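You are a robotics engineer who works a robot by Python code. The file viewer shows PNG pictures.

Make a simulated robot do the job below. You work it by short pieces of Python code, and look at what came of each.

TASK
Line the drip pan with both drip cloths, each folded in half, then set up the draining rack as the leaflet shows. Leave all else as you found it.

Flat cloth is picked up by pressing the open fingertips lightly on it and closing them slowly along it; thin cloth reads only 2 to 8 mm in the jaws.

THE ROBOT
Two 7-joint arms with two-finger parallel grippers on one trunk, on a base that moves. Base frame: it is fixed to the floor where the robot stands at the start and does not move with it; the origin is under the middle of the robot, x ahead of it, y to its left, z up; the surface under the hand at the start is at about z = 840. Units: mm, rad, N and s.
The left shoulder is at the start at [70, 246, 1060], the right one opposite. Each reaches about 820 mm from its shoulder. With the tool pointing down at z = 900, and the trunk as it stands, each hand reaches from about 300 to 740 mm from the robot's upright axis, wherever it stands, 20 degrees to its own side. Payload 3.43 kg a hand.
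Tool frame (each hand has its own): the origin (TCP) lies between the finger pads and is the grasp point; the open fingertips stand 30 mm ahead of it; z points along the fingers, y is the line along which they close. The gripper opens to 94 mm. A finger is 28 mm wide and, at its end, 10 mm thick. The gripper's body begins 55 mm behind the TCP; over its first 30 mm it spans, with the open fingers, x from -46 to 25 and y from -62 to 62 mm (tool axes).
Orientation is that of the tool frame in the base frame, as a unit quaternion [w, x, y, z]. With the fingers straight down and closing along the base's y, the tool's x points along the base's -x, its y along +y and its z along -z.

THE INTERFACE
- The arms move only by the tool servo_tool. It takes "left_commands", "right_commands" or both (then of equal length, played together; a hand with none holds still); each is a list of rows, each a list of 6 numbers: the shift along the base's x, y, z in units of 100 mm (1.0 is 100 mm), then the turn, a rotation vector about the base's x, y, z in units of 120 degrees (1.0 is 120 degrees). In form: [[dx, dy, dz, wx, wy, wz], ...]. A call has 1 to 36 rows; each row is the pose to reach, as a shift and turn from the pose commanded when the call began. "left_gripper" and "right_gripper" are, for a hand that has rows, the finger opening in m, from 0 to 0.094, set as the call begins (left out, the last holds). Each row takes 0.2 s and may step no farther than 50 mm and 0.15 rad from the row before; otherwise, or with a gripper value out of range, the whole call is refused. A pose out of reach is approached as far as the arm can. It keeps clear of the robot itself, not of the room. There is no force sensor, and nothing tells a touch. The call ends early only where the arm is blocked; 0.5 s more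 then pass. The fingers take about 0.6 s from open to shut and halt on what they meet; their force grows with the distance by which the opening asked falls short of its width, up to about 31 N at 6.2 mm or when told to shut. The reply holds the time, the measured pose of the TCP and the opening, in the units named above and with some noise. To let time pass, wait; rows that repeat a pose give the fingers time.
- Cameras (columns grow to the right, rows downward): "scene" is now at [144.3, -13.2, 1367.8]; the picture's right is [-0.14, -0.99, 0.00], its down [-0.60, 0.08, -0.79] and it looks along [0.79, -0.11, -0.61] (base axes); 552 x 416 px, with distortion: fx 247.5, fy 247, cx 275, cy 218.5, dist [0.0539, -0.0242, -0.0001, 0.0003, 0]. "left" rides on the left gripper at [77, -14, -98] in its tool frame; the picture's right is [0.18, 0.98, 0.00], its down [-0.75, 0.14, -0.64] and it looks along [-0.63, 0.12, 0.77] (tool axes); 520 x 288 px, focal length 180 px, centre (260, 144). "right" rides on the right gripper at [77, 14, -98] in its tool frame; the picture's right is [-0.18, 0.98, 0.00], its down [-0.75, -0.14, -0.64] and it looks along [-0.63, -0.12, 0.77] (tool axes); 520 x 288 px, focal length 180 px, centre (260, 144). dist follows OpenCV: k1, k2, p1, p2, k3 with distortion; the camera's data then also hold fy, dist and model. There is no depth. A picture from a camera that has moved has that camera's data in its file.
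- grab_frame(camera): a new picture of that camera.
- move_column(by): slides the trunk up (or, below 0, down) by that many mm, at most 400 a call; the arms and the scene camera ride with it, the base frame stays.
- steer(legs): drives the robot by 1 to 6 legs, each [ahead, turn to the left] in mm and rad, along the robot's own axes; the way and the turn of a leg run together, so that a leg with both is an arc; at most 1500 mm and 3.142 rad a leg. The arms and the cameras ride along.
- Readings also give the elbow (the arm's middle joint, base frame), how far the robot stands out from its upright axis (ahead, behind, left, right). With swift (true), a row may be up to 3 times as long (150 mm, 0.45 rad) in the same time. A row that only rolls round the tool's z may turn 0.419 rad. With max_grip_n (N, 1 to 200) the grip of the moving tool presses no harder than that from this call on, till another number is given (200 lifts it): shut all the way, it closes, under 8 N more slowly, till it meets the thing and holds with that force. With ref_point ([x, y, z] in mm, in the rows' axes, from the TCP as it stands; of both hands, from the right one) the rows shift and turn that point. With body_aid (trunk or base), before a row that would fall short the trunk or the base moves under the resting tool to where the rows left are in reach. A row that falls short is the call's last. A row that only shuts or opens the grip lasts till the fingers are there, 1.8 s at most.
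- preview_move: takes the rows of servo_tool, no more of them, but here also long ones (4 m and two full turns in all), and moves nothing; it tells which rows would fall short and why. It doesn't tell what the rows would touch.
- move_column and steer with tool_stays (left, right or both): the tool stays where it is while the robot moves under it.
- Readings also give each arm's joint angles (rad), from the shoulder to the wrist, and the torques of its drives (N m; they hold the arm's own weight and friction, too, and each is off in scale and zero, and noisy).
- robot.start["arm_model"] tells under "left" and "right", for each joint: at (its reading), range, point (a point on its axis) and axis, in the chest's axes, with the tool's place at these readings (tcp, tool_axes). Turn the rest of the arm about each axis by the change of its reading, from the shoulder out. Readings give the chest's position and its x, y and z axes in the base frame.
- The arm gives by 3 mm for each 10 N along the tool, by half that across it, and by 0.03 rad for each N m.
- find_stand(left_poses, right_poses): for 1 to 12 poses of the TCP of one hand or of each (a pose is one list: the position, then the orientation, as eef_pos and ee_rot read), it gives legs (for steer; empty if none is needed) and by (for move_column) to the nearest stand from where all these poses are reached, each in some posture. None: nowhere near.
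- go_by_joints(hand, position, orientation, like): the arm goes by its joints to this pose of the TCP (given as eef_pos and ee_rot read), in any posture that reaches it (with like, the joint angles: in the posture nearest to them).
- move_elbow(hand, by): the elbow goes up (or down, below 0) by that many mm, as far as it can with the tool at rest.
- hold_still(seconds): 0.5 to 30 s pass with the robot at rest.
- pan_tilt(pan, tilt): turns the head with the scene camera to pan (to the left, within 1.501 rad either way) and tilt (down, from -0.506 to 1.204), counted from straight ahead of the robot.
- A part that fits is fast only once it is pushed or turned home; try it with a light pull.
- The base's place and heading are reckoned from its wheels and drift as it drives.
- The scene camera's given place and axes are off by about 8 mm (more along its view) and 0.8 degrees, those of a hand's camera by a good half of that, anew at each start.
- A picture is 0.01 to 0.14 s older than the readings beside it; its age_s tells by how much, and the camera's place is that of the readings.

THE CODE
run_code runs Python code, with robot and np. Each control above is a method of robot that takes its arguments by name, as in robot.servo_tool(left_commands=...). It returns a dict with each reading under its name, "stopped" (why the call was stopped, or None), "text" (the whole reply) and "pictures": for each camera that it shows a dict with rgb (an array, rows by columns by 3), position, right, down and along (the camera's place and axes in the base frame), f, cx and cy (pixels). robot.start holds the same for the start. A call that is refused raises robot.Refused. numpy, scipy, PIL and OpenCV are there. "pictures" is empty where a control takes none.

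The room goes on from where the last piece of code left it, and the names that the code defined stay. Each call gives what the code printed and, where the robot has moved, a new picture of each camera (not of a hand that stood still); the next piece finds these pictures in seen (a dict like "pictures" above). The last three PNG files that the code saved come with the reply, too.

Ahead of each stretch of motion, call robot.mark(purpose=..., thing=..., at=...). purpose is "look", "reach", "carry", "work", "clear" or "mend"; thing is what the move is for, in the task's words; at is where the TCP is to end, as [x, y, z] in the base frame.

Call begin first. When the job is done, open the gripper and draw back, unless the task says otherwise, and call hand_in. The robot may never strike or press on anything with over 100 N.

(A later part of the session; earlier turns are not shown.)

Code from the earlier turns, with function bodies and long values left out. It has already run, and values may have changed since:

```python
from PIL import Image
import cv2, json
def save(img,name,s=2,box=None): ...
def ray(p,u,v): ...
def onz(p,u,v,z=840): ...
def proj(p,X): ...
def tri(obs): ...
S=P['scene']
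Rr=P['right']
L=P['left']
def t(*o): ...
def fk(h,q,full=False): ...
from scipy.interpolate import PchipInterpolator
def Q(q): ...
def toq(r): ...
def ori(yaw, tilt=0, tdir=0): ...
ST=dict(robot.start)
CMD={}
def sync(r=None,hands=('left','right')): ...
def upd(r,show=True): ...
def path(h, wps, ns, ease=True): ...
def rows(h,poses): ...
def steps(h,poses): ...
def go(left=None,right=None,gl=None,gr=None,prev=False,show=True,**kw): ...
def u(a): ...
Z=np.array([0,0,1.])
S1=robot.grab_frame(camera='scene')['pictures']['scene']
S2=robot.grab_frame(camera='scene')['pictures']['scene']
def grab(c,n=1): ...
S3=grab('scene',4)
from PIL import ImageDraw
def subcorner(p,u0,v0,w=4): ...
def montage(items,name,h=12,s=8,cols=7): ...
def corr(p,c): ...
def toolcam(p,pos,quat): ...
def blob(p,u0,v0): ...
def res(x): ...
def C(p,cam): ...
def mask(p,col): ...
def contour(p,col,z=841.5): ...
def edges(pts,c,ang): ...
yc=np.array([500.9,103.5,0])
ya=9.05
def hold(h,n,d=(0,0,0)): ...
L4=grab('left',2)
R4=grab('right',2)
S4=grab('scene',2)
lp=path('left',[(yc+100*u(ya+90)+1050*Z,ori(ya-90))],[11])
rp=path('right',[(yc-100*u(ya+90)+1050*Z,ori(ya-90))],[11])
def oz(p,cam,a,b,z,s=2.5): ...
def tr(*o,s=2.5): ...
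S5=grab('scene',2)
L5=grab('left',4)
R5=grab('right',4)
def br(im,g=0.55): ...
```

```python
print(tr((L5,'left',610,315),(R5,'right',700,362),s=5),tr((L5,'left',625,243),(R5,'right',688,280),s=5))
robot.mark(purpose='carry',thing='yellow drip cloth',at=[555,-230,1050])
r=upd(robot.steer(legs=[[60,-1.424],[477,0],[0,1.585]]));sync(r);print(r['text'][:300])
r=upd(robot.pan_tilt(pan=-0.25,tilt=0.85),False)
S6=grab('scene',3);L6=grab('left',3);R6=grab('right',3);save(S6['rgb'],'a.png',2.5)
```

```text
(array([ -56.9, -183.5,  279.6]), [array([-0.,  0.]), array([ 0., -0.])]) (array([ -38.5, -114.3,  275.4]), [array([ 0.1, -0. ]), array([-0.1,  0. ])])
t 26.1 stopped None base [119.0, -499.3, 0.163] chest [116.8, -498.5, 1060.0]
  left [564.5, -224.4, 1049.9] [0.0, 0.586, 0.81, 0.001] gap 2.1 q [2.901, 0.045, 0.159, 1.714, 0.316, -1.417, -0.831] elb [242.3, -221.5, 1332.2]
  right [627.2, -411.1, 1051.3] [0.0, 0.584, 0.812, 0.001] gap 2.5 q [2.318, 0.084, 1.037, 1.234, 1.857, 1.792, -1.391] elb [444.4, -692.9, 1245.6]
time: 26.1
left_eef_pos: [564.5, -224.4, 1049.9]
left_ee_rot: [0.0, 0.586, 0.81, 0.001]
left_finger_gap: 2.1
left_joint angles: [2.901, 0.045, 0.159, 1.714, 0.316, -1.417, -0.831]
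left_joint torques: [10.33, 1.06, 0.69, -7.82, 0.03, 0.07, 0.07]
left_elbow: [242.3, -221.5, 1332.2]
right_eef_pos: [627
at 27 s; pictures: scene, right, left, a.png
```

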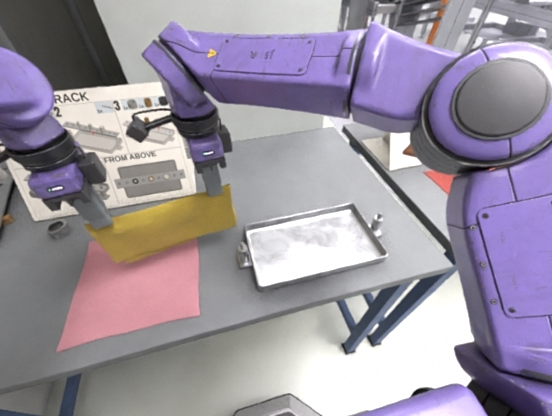

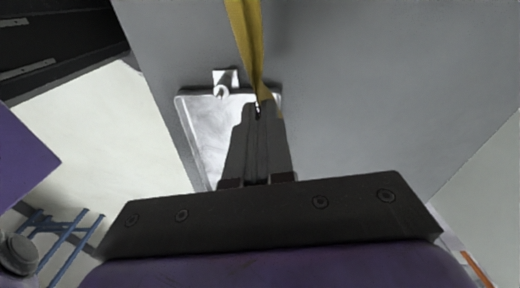

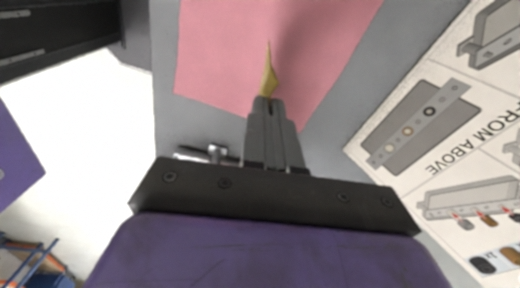

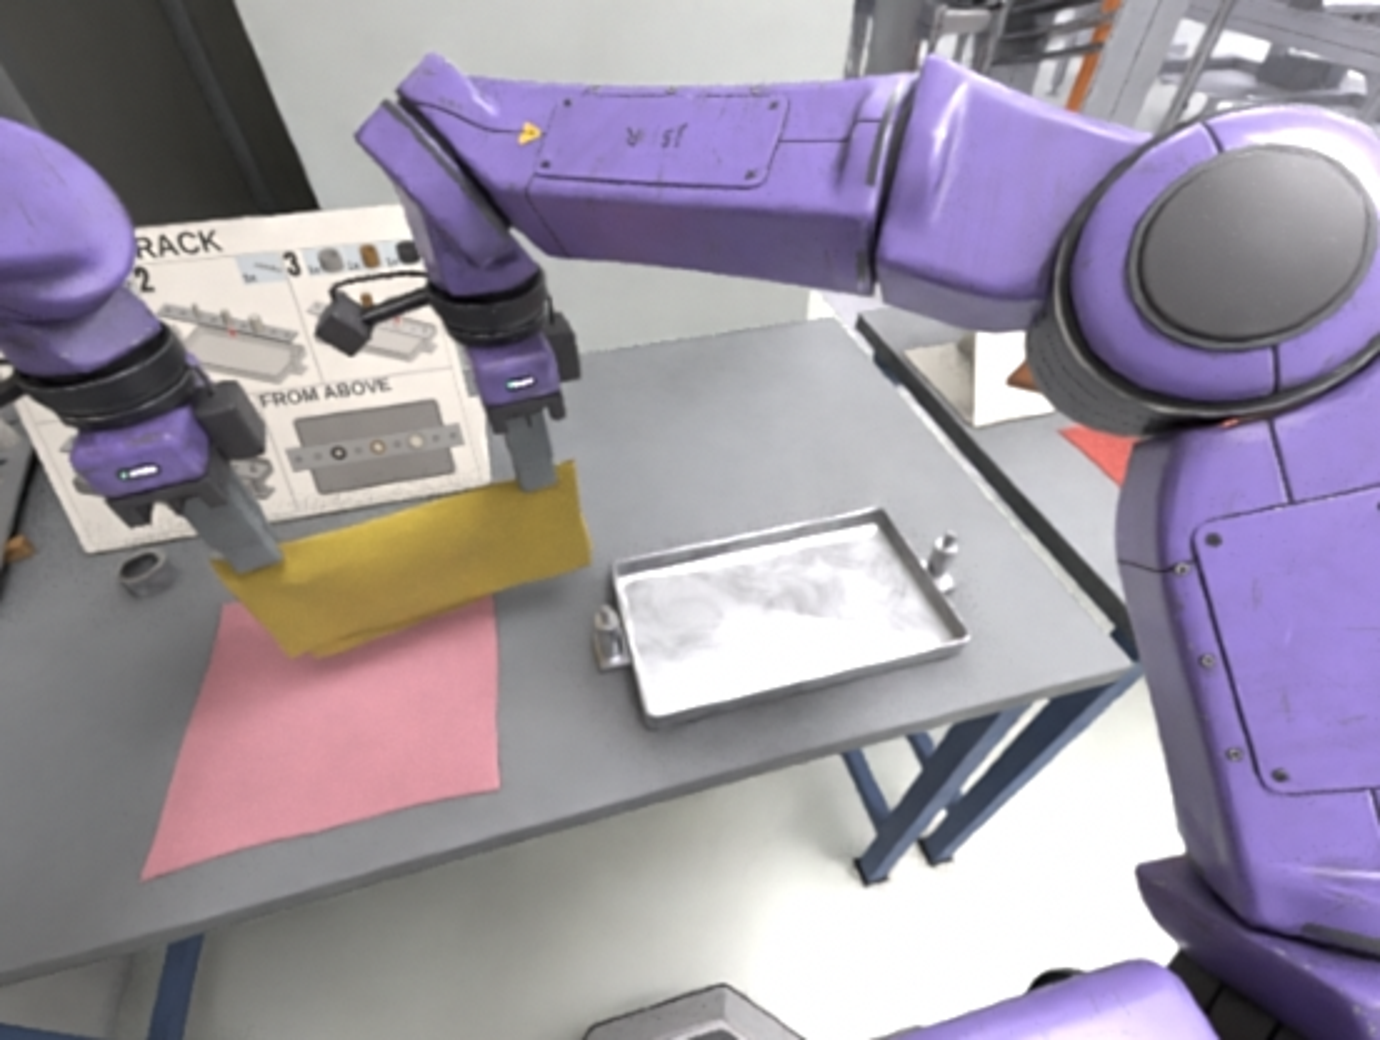

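```python
def gsave(p,name,box,s,g=1.0,step=10):
    im=Image.fromarray(br(p['rgb'],g).astype(np.uint8)).crop(box);im=im.resize((im.width*s,im.height*s),Image.BICUBIC);d=ImageDraw.Draw(im)
    for a in range(-(-box[0]//step)*step,box[2],step):
        X=(a-box[0]+.5)*s;d.line([X,0,X,8],fill=(255,0,0));d.text((X+2,8),str(a),fill=(255,0,0))
    for b in range(-(-box[1]//step)*step,box[3],step):
        Y=(b-box[1]+.5)*s;d.line([0,Y,8,Y],fill=(255,0,0));d.text((10,Y-5),str(b),fill=(255,0,0))
    im.save(name);return im
def px(box,s,a,b): return (box[0]+(a+.5)/s-.5,box[1]+(b+.5)/s-.5)
S6=grab('scene',8);R6=grab('right',6);L6=grab('left',6)
gsave(S6,'a.png',(225,190,400,300),8);gsave(R6,'b.png',(160,50,310,200),8);gsave(L6,'c.png',(150,70,330,180),8)
for nm,a,b in(('p4',57,351),('p3',199,315)):
    q=subcorner(S6,a,b);print(nm,onz(C(S6,'scene'),*q,841.5))
for nm,a,b in(('p3',173,93),('p2',302,133)):
    q=subcorner(L6,a,b);print(nm,onz(C(L6,'left'),*q,841.5))
```

```text
p4 [ 411.1 -104.9  841.5]
p3 [ 452.2 -360.6  841.5]
p3 [ 453.3 -360.1  841.5]
p2 [ 707.7 -323.5  841.5]
at 27 s; pictures: a.png, b.png, c.png
```

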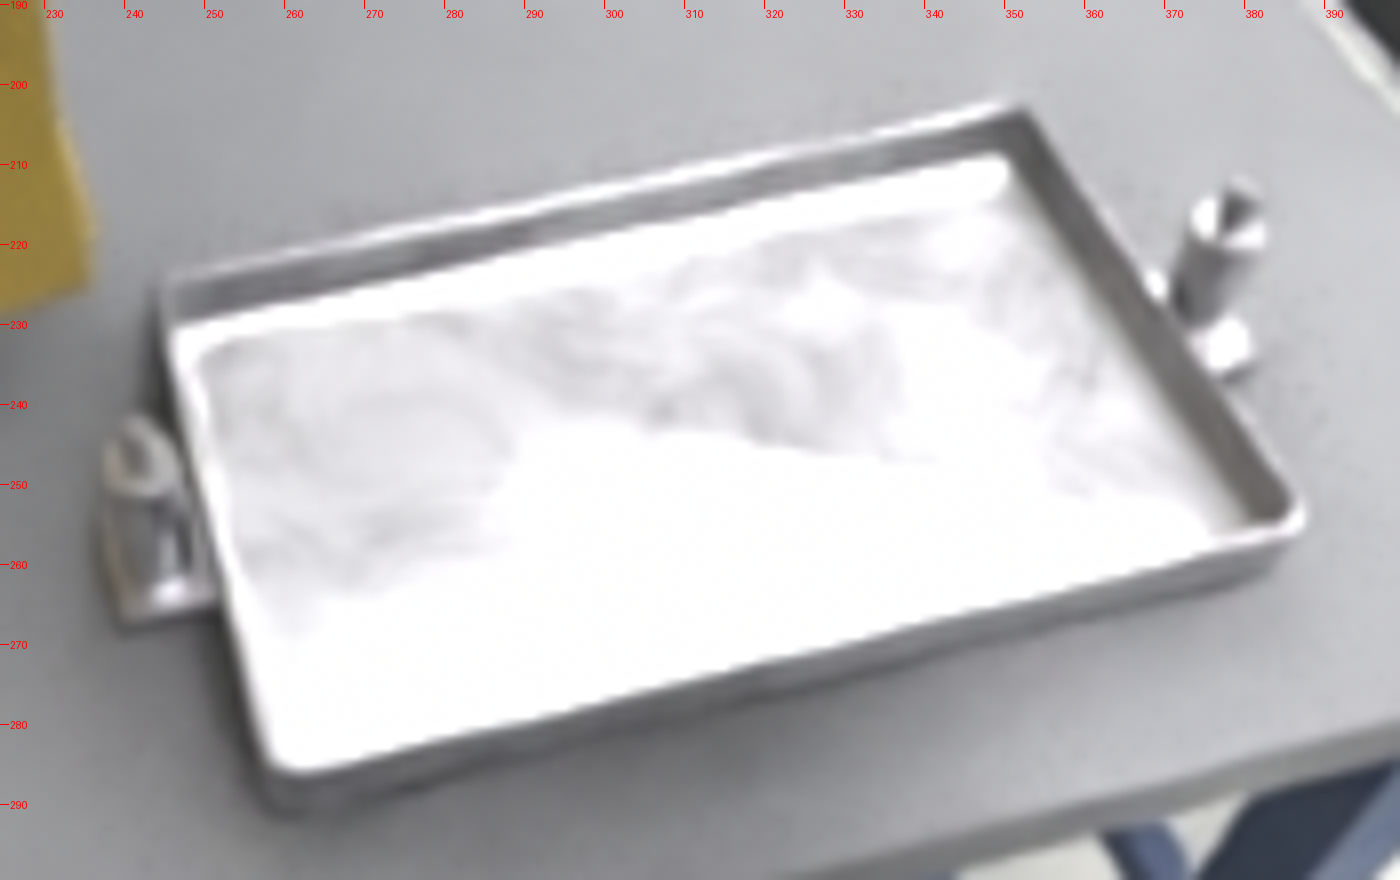

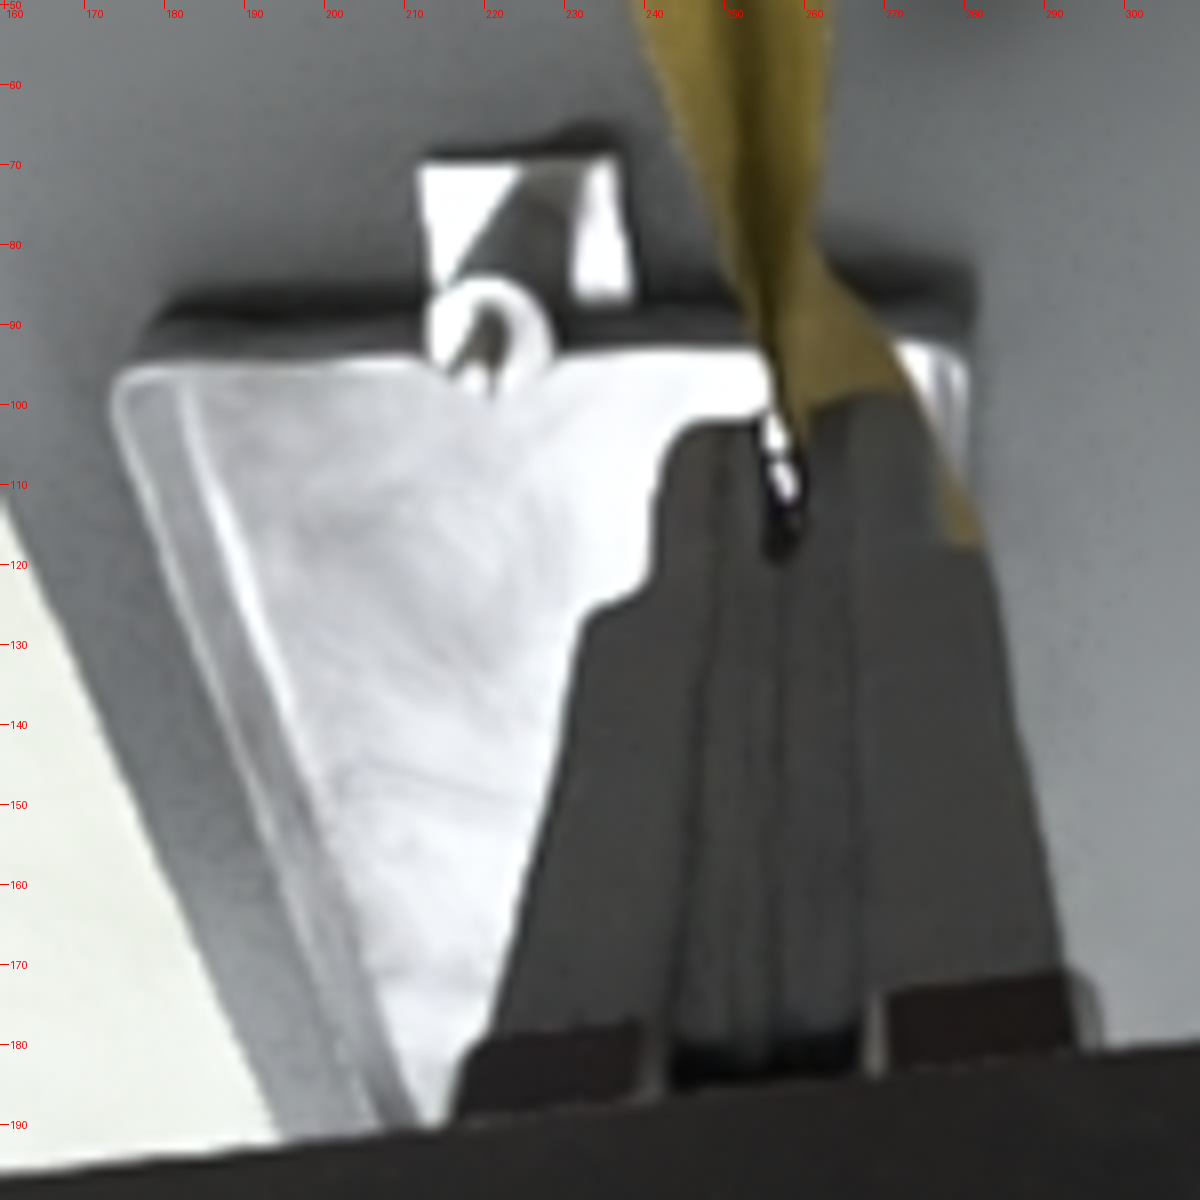

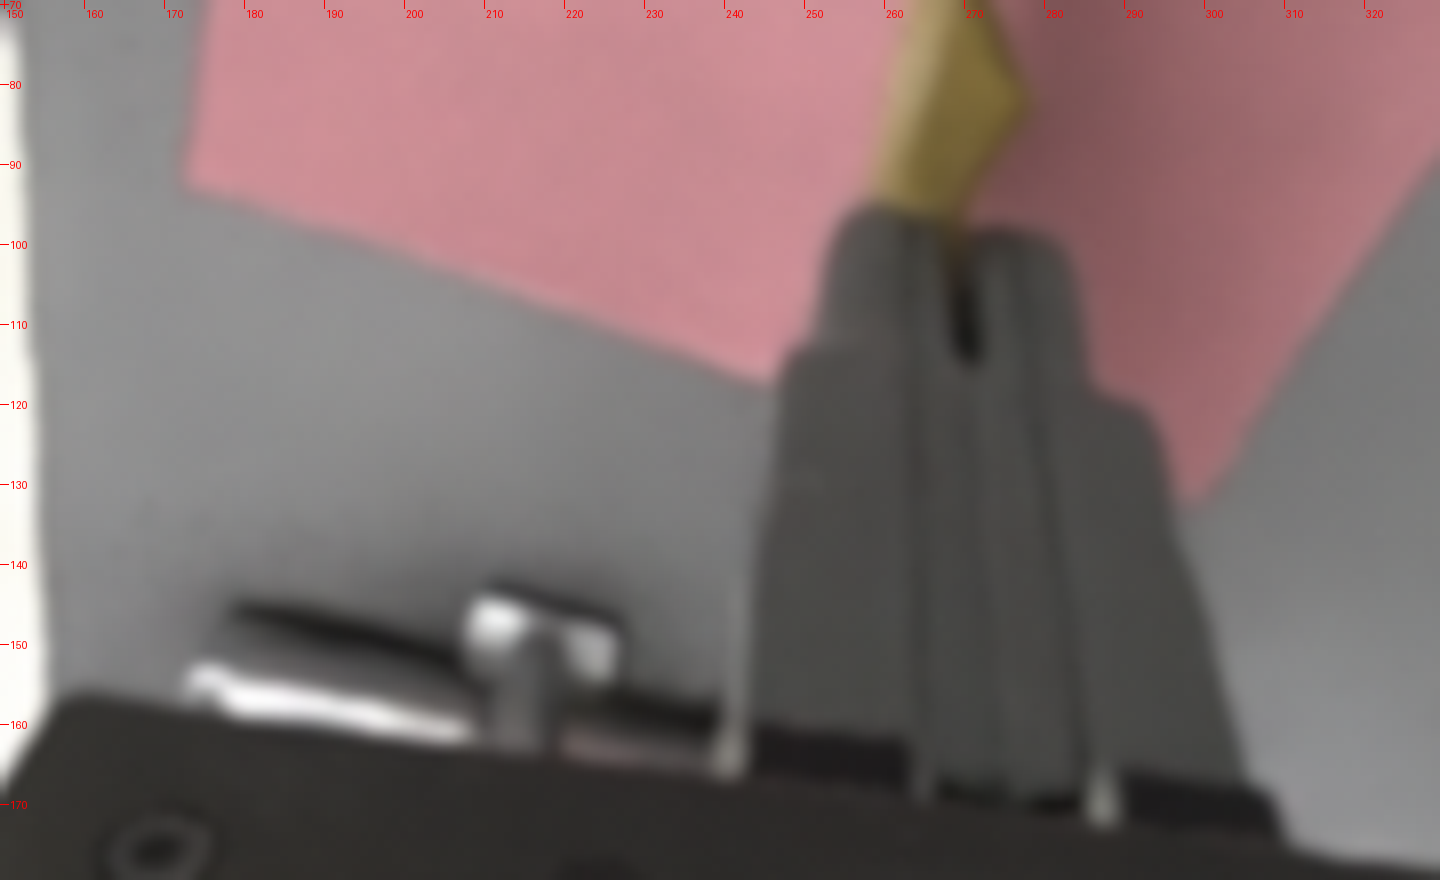

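```python
cS=C(S6,'scene');cR=C(R6,'right');cL=C(L6,'left')
bS=(225,190);bR=(160,50)
def a(x,y):return (cS,*px(bS,8,x,y))
def b(x,y):return (cR,*px(bR,8,x,y))
print('near-left rim',tri([a(268,785),b(105,368)]))
print('far-left rim',tri([a(155,278),b(968,340)]))
print('post shoulder',tri([a(143,462),b(491,338)]))
print('post tip',tri([a(132,428),b(466,398)]))
print('tab',tri([a(122,618),b(418,166)]))
for z in(858,862,866):
    c=np.array([onz(*a(*q),z) for q in[(268,785),(155,278),(1027,98),(1318,530)]]);print(z,c[:,:2].tolist() and np.round(c[:,:2],1).tolist(),c.mean(0),[round(np.linalg.norm(c[i]-c[(i+1)%4]),1) for i in range(4)],[round(np.degrees(np.arctan2(*(c[(i+1)%4]-c[i])[[1,0]])),1) for i in range(4)])
for z in(895,900,905): print('posts',z,onz(*a(143,462),z),onz(*a(1228,220),z))
for z in(842,844):print('floor',onz(*a(172,333),z),onz(*a(1005,150),z))
```

```text
near-left rim (array([ 487.7, -484.6,  866.4]), [array([ 0.3, -0.2]), array([-0.3, -0.4])])
far-left rim (array([ 663.1, -455.3,  868.5]), [array([-0.4,  0.4]), array([0.3, 0.8])])
post shoulder (array([ 572.3, -454.3,  896.7]), [array([-0.2,  0.2]), array([0.2, 0.4])])
post tip (array([ 570.7, -454.7,  917. ]), [array([ 0.4, -0.4]), array([-0.4, -0.8])])
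tab (array([ 550.3, -442.5,  850.1]), [array([-0.5,  0.4]), array([0.4, 0.9])])
858 [[491.4, -483.7], [673.3, -455.3], [726.4, -764.3], [542.7, -793.8]] [ 608.4 -624.3  858. ] [np.float64(184.1), np.float64(313.5), np.float64(186.0), np.float64(314.3)] [np.float64(8.9), np.float64(-80.2), np.float64(-170.9), np.float64(99.4)]
862 [[489.4, -483.8], [669.8, -455.7], [722.5, -762.1], [540.3, -791.4]] [ 605.5 -623.3  862. ] [np.float64(182.6), np.float64(311.0), np.float64(184.5), np.float64(311.8)] [np.float64(8.9), np.float64(-80.2), np.float64(-170.9), np.float64(99.4)]
866 [[487.4, -484.0], [666.4, -456.0], [718.7, -760.0], [538.0, -789.1]] [ 602.6 -622.3  866. ] [np.float64(181.2), np.float64(308.5), np.float64(183.0), np.float64(309.2)] [np.float64(8.9), np.float64(-80.2), np.float64(-170.9), np.float64(99.4)]
posts 895 [ 573.9 -454.5  895. ] [ 632.3 -789.6  895. ]
posts 900 [ 570.3 -455.   900. ] [ 628.2 -786.4  900. ]
posts 905 [ 566.8 -455.5  905. ] [ 624.  -783.3  905. ]
floor [ 662.4 -459.2  842. ] [ 716.8 -757.1  842. ]
floor [ 660.8 -459.4  844. ] [ 715.  -756.1  844. ]
at 27 s; pictures: none, as the robot has not moved
```

```python
def onplane(p,a_,b_,p0,n):
    d=ray(p,a_,b_);o=p['position'];return o+d*((p0-o)@n)/(d@n)
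pl,pr=CMD['left'][0],CMD['right'][0];n=np.cross(pl-pr,Z);n/=np.linalg.norm(n);e=(pl-pr)/np.linalg.norm(pl-pr)
for q in[(211,562),(291,657),(318,657),(450,606),(591,563),(574,461),(400,513)]:
    X=onplane(cS,(q[0]+.5)/2.5-.5,(q[1]+.5)/2.5-.5,pl,n);print(q,round((X-(pl+pr)/2)@e,1),round(X[2]-1020.5,1))
print(np.linalg.norm(pl-pr))
PC=np.array([602.3,-622.2,0]);PA=9.3;FL=843
def pair(s,h,th=0,l=0,half=99,c=None,ang=None,fl=None):
    c=PC if c is None else c;ang=PA if ang is None else ang;fl=FL if fl is None else fl
    r=ori(ang-90,th,ang);zt=r.apply([0,0,1]);m=c+s*u(ang)+l*u(ang+90)+(fl+h)*Z-30*zt
    return (m+half*u(ang+90),r),(m-half*u(ang+90),r)
def both(ws,ns,**k):
    return path('left',[w[0] for w in ws],ns,**k),path('right',[w[1] for w in ws],ns,**k)
lp,rp=both([pair(66,175),pair(66,122),pair(-43,20,45)],[14,6,12]);go(lp,rp,prev=True)
```

```text
(211, 562) 125.6 6.4
(291, 657) 130.4 -114.5
(318, 657) 114.5 -125.5
(450, 606) 2.6 -115.7
(591, 563) -128.3 -120.0
(574, 461) -131.5 7.4
(400, 513) 3.7 3.8
196.9521261626795
left max step [36.047, 0.065]
right max step [36.188, 0.065]
right hand would fall short: row 31, 32 (row 31: joint 4 at its end (1 is at the shoulder); short by 22.0 mm and 0.07 rad; the last pose is in reach with the trunk moved by 150.0 mm; with body_aid the robot looks for a place from which the rows are in reach)
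at 27 s; pictures: scene
```

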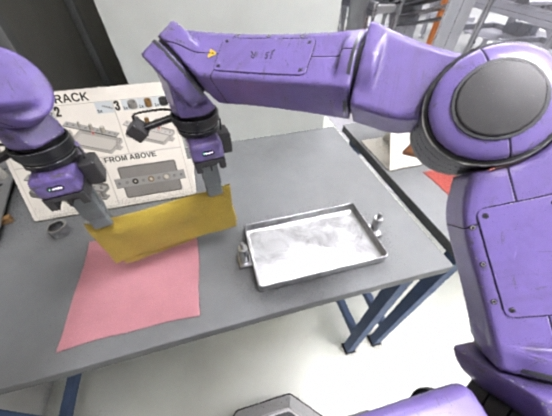

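```python
robot.mark(purpose='carry',thing='yellow drip cloth',at=[float(x) for x in pair(66,128)[0][0]])
r=upd(robot.move_column(by=140,tool_stays='both'));sync(r)
hf=np.linalg.norm(CMD['left'][0]-CMD['right'][0])/2;print(hf)
lp,rp=both([pair(66,175,half=hf),pair(66,128,half=hf),pair(-48,20,45,half=hf)],[14,6,12]);go(lp,rp,prev=True)
```

```text
t 29.9 stopped None base [119.0, -499.3, 0.163] chest [118.1, -499.1, 1200.5]
  left [564.6, -223.9, 1047.9] [0.0, 0.587, 0.81, 0.002] gap 2.1 q [2.681, 0.01, 0.136, 1.871, 0.154, -0.951, -0.976] elb [300.0, -219.2, 1448.1]
  right [627.3, -411.0, 1051.2] [0.0, 0.584, 0.812, 0.001] gap 2.5 q [2.112, 0.113, 0.986, 1.408, 1.806, 1.452, -1.14] elb [478.9, -698.2, 1336.1]
98.67698566535157
left max step [36.139, 0.065]
right max step [36.159, 0.065]
every row is in reach
at 30 s; pictures: scene
```

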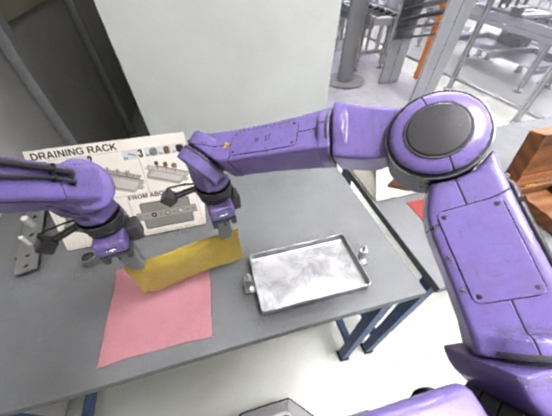

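```python
S7=grab('scene',4)
lp,rp=both([pair(50,176,l=270,half=hf,ang=PA),pair(66,172,l=20,half=hf),pair(68,132,half=hf)],[3,11,6])
# first waypoint: keep the present heading of the line, only start gently
m0=(CMD['left'][0]+CMD['right'][0])/2;s0_=(m0-PC)@u(PA);l0_=(m0-PC)@u(PA+90);print(s0_,l0_)
N=20;tt=np.arange(1,N+1)/N
def sm(x): x=np.clip(x,0,1);return x*x*(3-2*x)
ws=[]
for t_ in tt:
    k=sm(t_/0.8);kz=sm((t_-0.55)/0.45);ang=18.5+(PA-18.5)*k
    c=PC+(s0_+(68-s0_)*sm(t_/0.5))*u(PA)+l0_*(1-k)*u(PA+90)
    ws.append(pair(0,176.5+(132-176.5)*kz,half=hf,c=c,ang=ang))
lp=[w[0] for w in ws];rp=[w[1] for w in ws];print(steps('left',lp),steps('right',rp))
r=go(lp,rp)
S8=grab('scene',3);L8=grab('left',3);R8=grab('right',3);save(S8['rgb'],'a.png',6,(220,180,400,330));save(L8['rgb'],'b.png',2.5);save(R8['rgb'],'c.png',2.5)
```

```text
42.98223068206618 301.7704638389809
(np.float64(28.338254087196347), 0.014975061335959291) (np.float64(28.30443054496509), 0.014975061335959291)
t 34.5 stopped None base [119.0, -499.3, 0.163] chest [118.3, -499.4, 1200.5]
  left [653.4, -512.9, 1006.3] [-0.001, 0.648, 0.762, 0.0] gap 2.1 q [2.033, -0.29, 0.801, 1.021, -0.246, -1.389, -0.25] elb [412.6, -305.7, 1304.5]
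  right [684.1, -708.6, 1005.4] [-0.001, 0.646, 0.763, 0.002] gap 3.0 q [2.262, 0.799, 0.627, 1.688, 1.641, 1.36, -1.396] elb [434.4, -896.1, 1316.8]
at 35 s; pictures: scene, right, left, a.png, b.png, c.png
```

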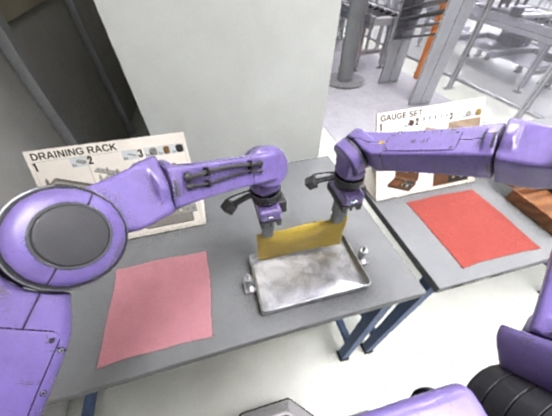

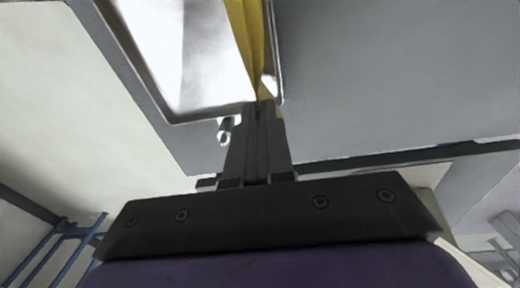

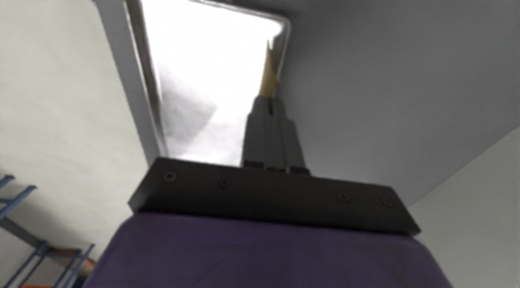

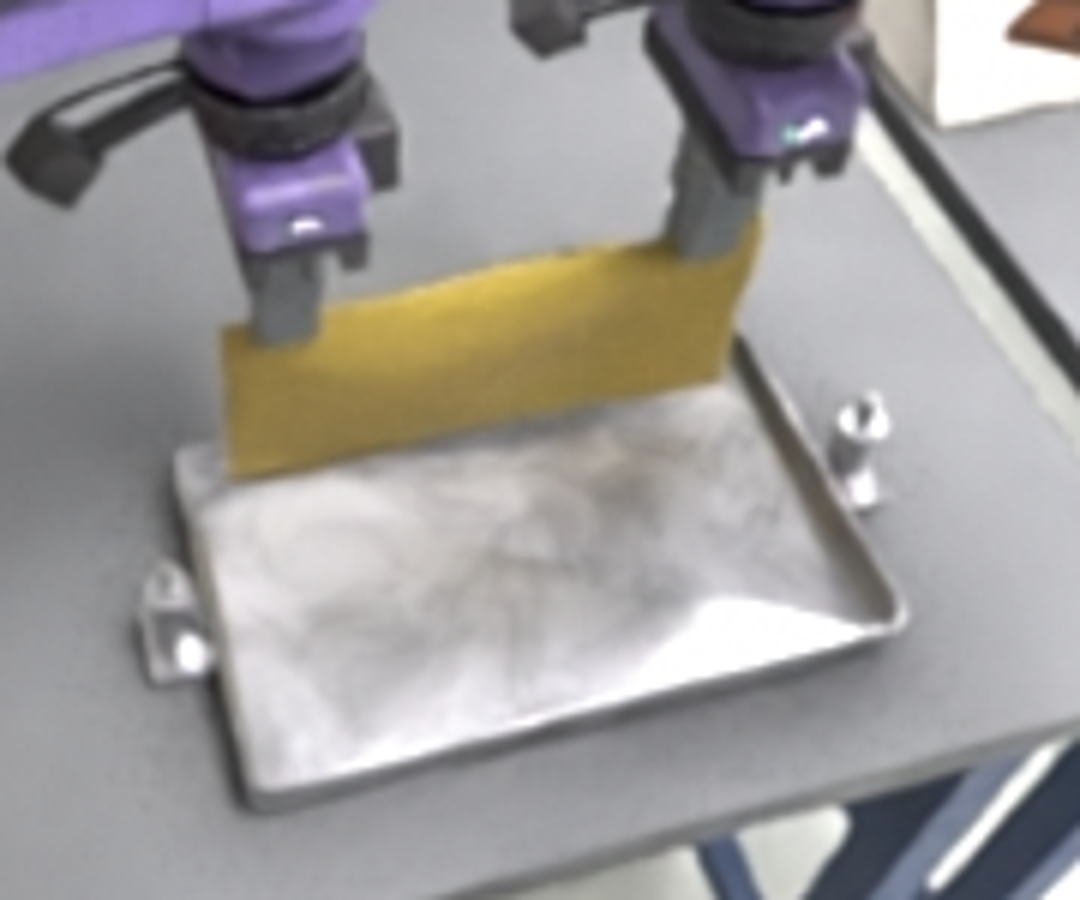

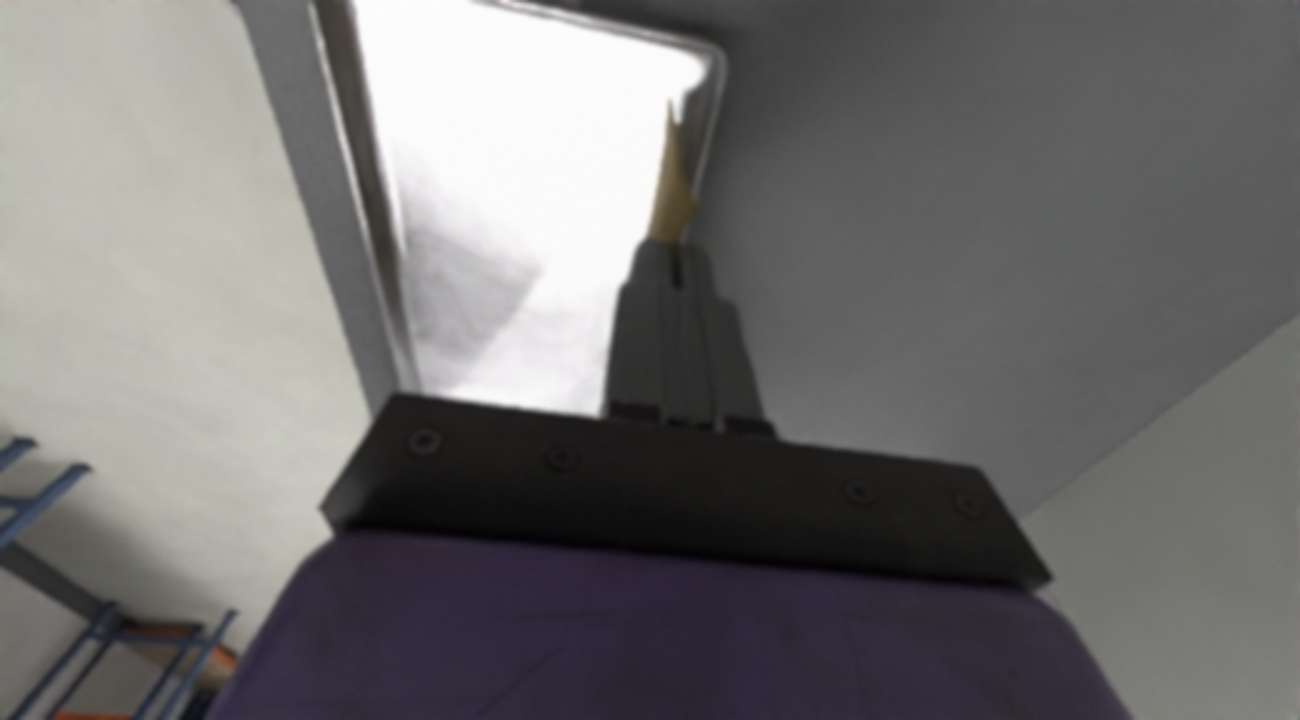

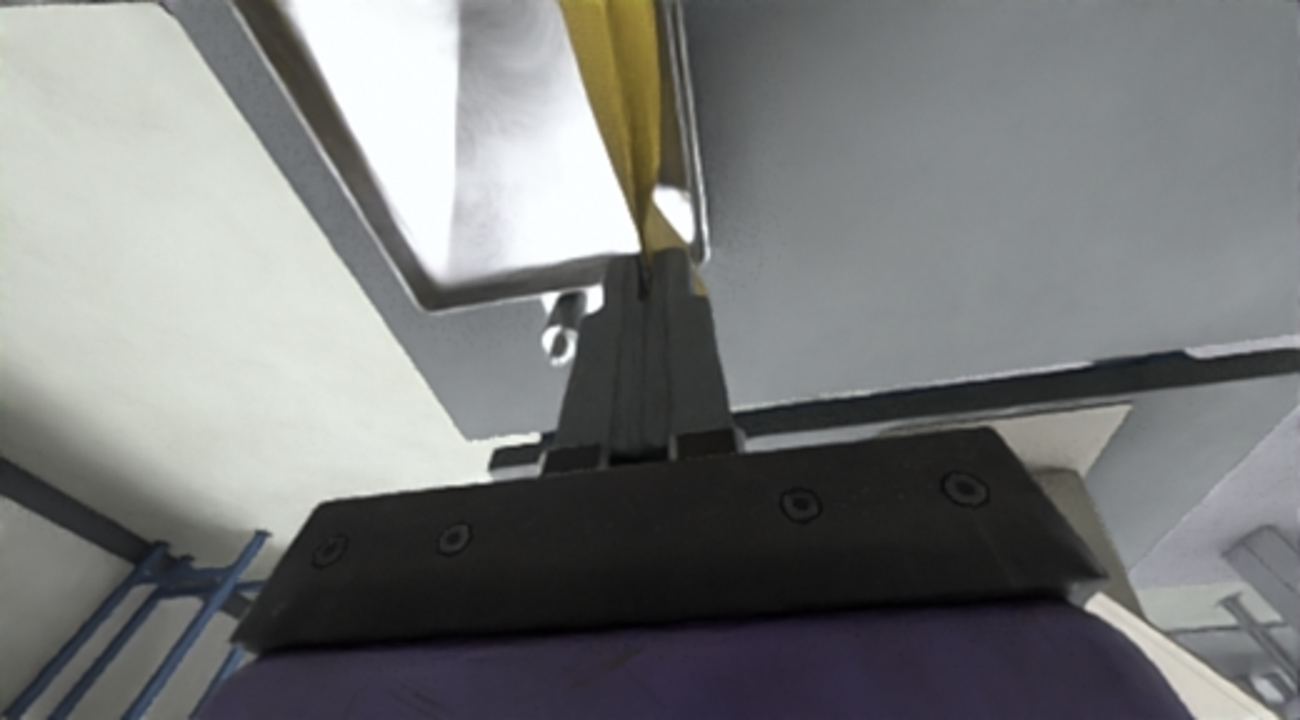

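```python
def laypath(hf,send=-48,s0=68,h0=132,fl=FL,l=0,N=18,hend=20):
    K=np.array([[0,s0,h0,0],[.12,s0-2,119,2],[.24,s0-14,107,7],[.42,30,87,16],[.6,0,61,27],[.8,send+18,hend+15,39],[1,send,hend,45]])
    f=PchipInterpolator(K[:,0],K[:,1:]);t_=np.arange(1,N+1)/N
    ws=[pair(*f(x),l=l,half=hf,fl=fl) for x in t_]
    return [w[0] for w in ws],[w[1] for w in ws]
lp,rp=laypath(hf);go(lp,rp,prev=True)
robot.mark(purpose='carry',thing='yellow drip cloth',at=[float(x) for x in lp[-1][0]])
r=go(lp,rp)
S9=grab('scene',3);L9=grab('left',3);R9=grab('right',3);save(S9['rgb'],'a.png',6,(220,180,400,330));save(L9['rgb'],'b.png',2.5);save(R9['rgb'],'c.png',2.5)
```

```text
left max step [14.495, 0.063]
right max step [14.495, 0.063]
every row is in reach
t 39.9 stopped None base [119.0, -499.3, 0.163] chest [117.1, -498.5, 1198.2]
  left [517.9, -537.0, 886.2] [0.247, 0.598, 0.705, 0.291] gap 2.1 q [1.62, -0.183, 1.025, 1.815, -1.817, -1.758, 1.229] elb [434.8, -276.4, 1198.2]
  right [549.6, -731.0, 884.8] [0.248, 0.598, 0.705, 0.29] gap 2.6 q [2.292, 1.77, 0.113, 2.473, -0.215, 1.042, -0.522] elb [249.7, -1014.2, 1141.7]
at 40 s; pictures: scene, right, left, a.png, b.png, c.png
```

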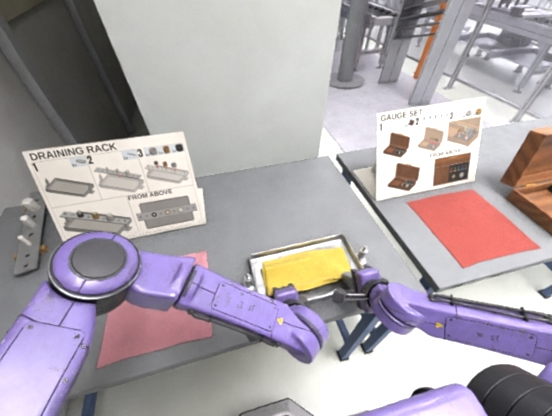

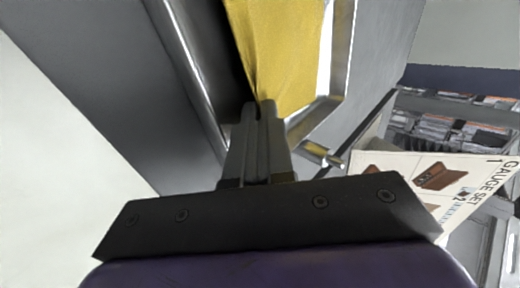

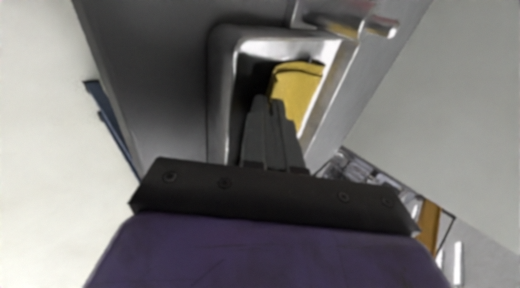

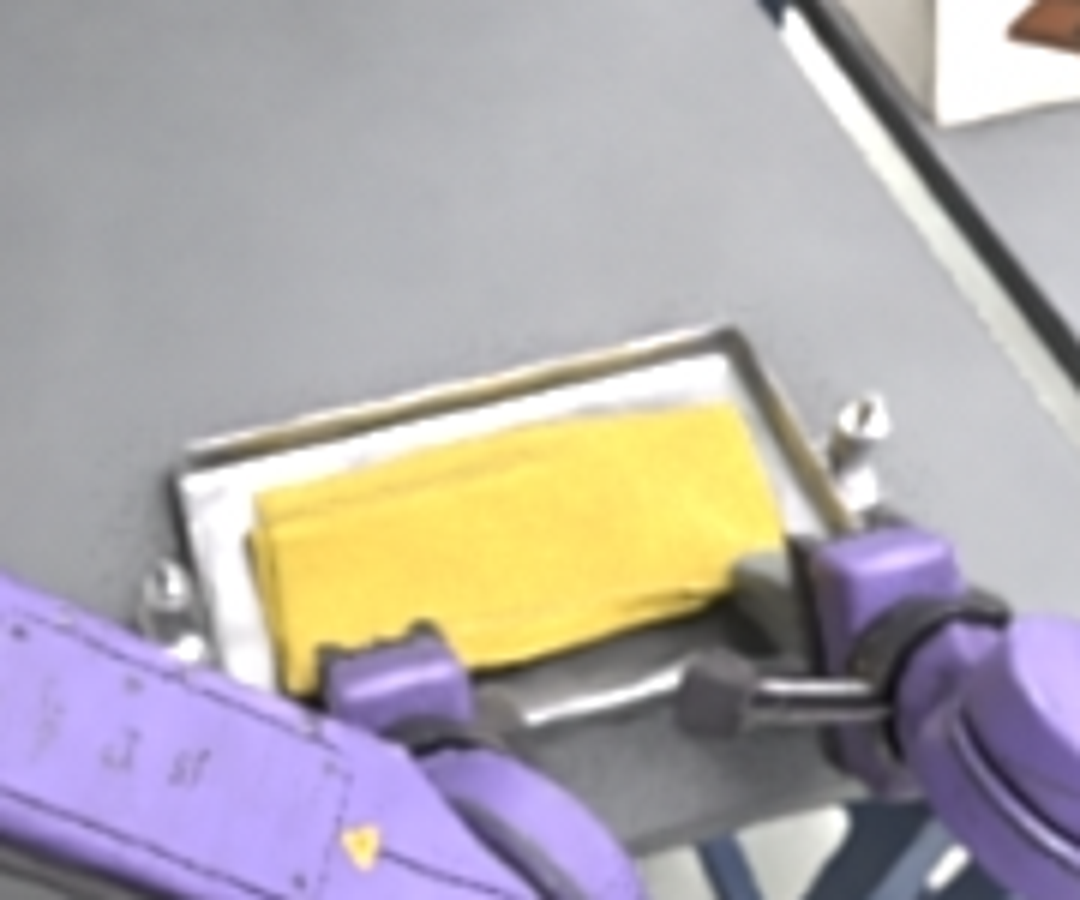

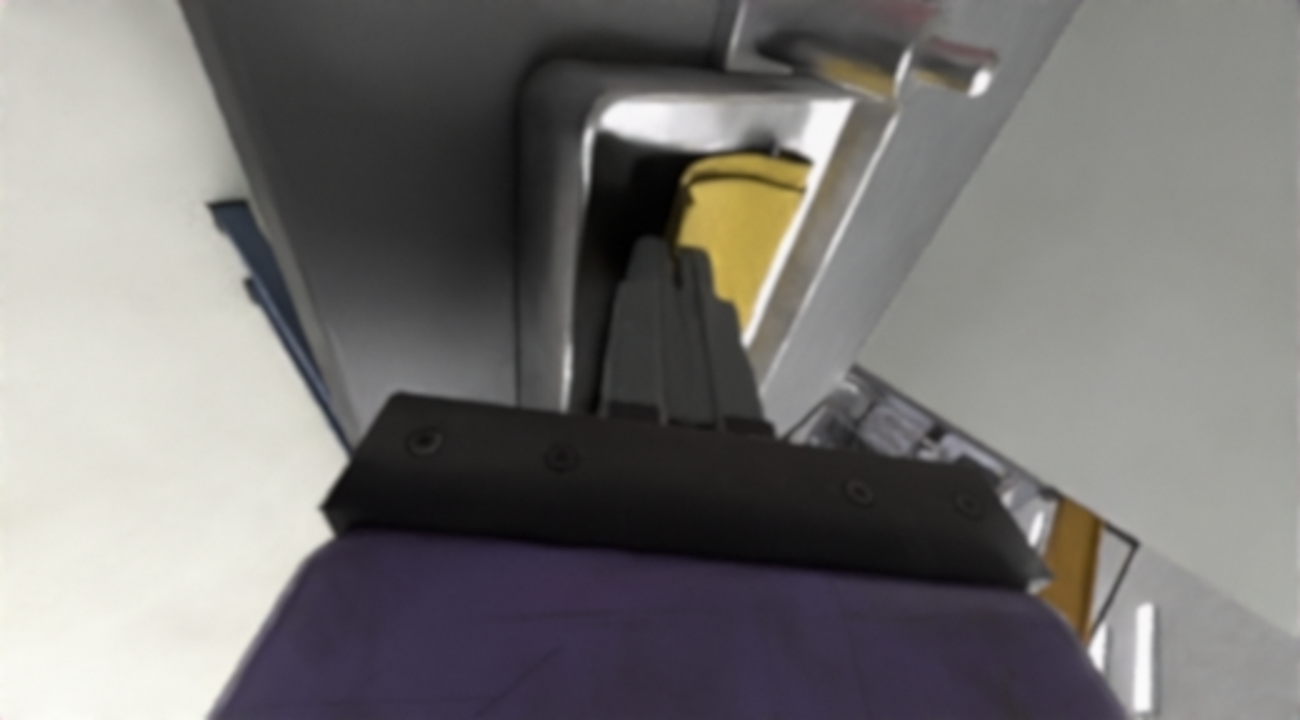

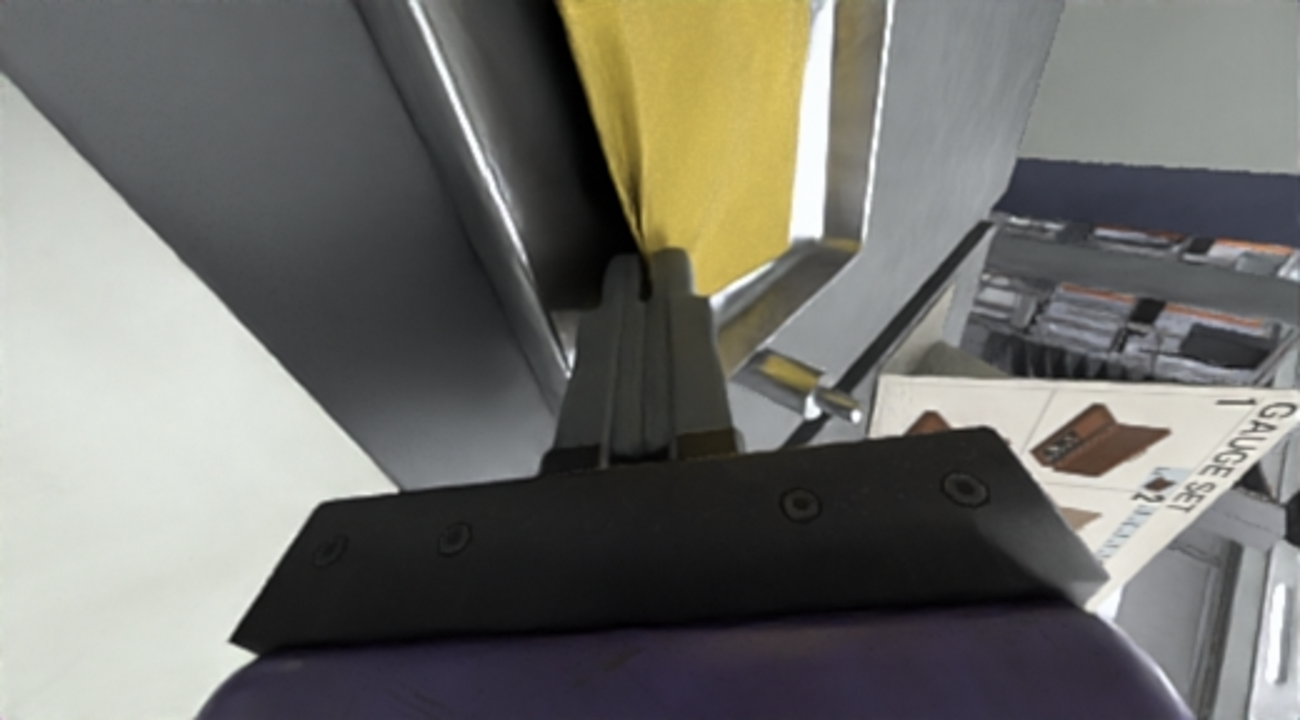

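```python
S9=grab('scene',10);L9=grab('left',10)
gsave(L9,'a.png',(255,45,345,135),12,0.8);gsave(S9,'b.png',(250,235,360,305),12,1.6)
def sl(X): return np.array([(X-PC)@u(PA),(X-PC)@u(PA+90),X[2]])
def rect(p,cam,name,z=846,rng=((-110,110),(-190,190)),s=3,g=1.0,c=None,ang=None):
    c=PC if c is None else c;ang=PA if ang is None else ang
    ss=np.arange(rng[0][1],rng[0][0],-1/s);ll=np.arange(rng[1][1],rng[1][0],-1/s)
    A,B=np.meshgrid(ss,ll,indexing='ij');X=c*[1,1,0]+A[...,None]*u(ang)+B[...,None]*u(ang+90)+z*Z
    uv=proj(C(p,cam),X.reshape(-1,3)).reshape(*A.shape,2).astype(np.float32)
    im=Image.fromarray(br(cv2.remap(p['rgb'],uv[...,0],uv[...,1],cv2.INTER_CUBIC),g).astype(np.uint8));d=ImageDraw.Draw(im)
    for k in range(-400,401,20):
        y=(rng[0][1]-k)*s;d.line([0,y,10,y],fill=(255,0,0));d.text((12,y-5),str(k),fill=(255,0,0))
        x=(rng[1][1]-k)*s;d.line([x,0,x,10],fill=(255,0,0));d.text((x-8,12),str(k),fill=(255,0,0))
    if name:im.save(name)
    return im
rect(S9,'scene','c.png',g=1.5)
```

```text
at 40 s; pictures: a.png, b.png, c.png
```

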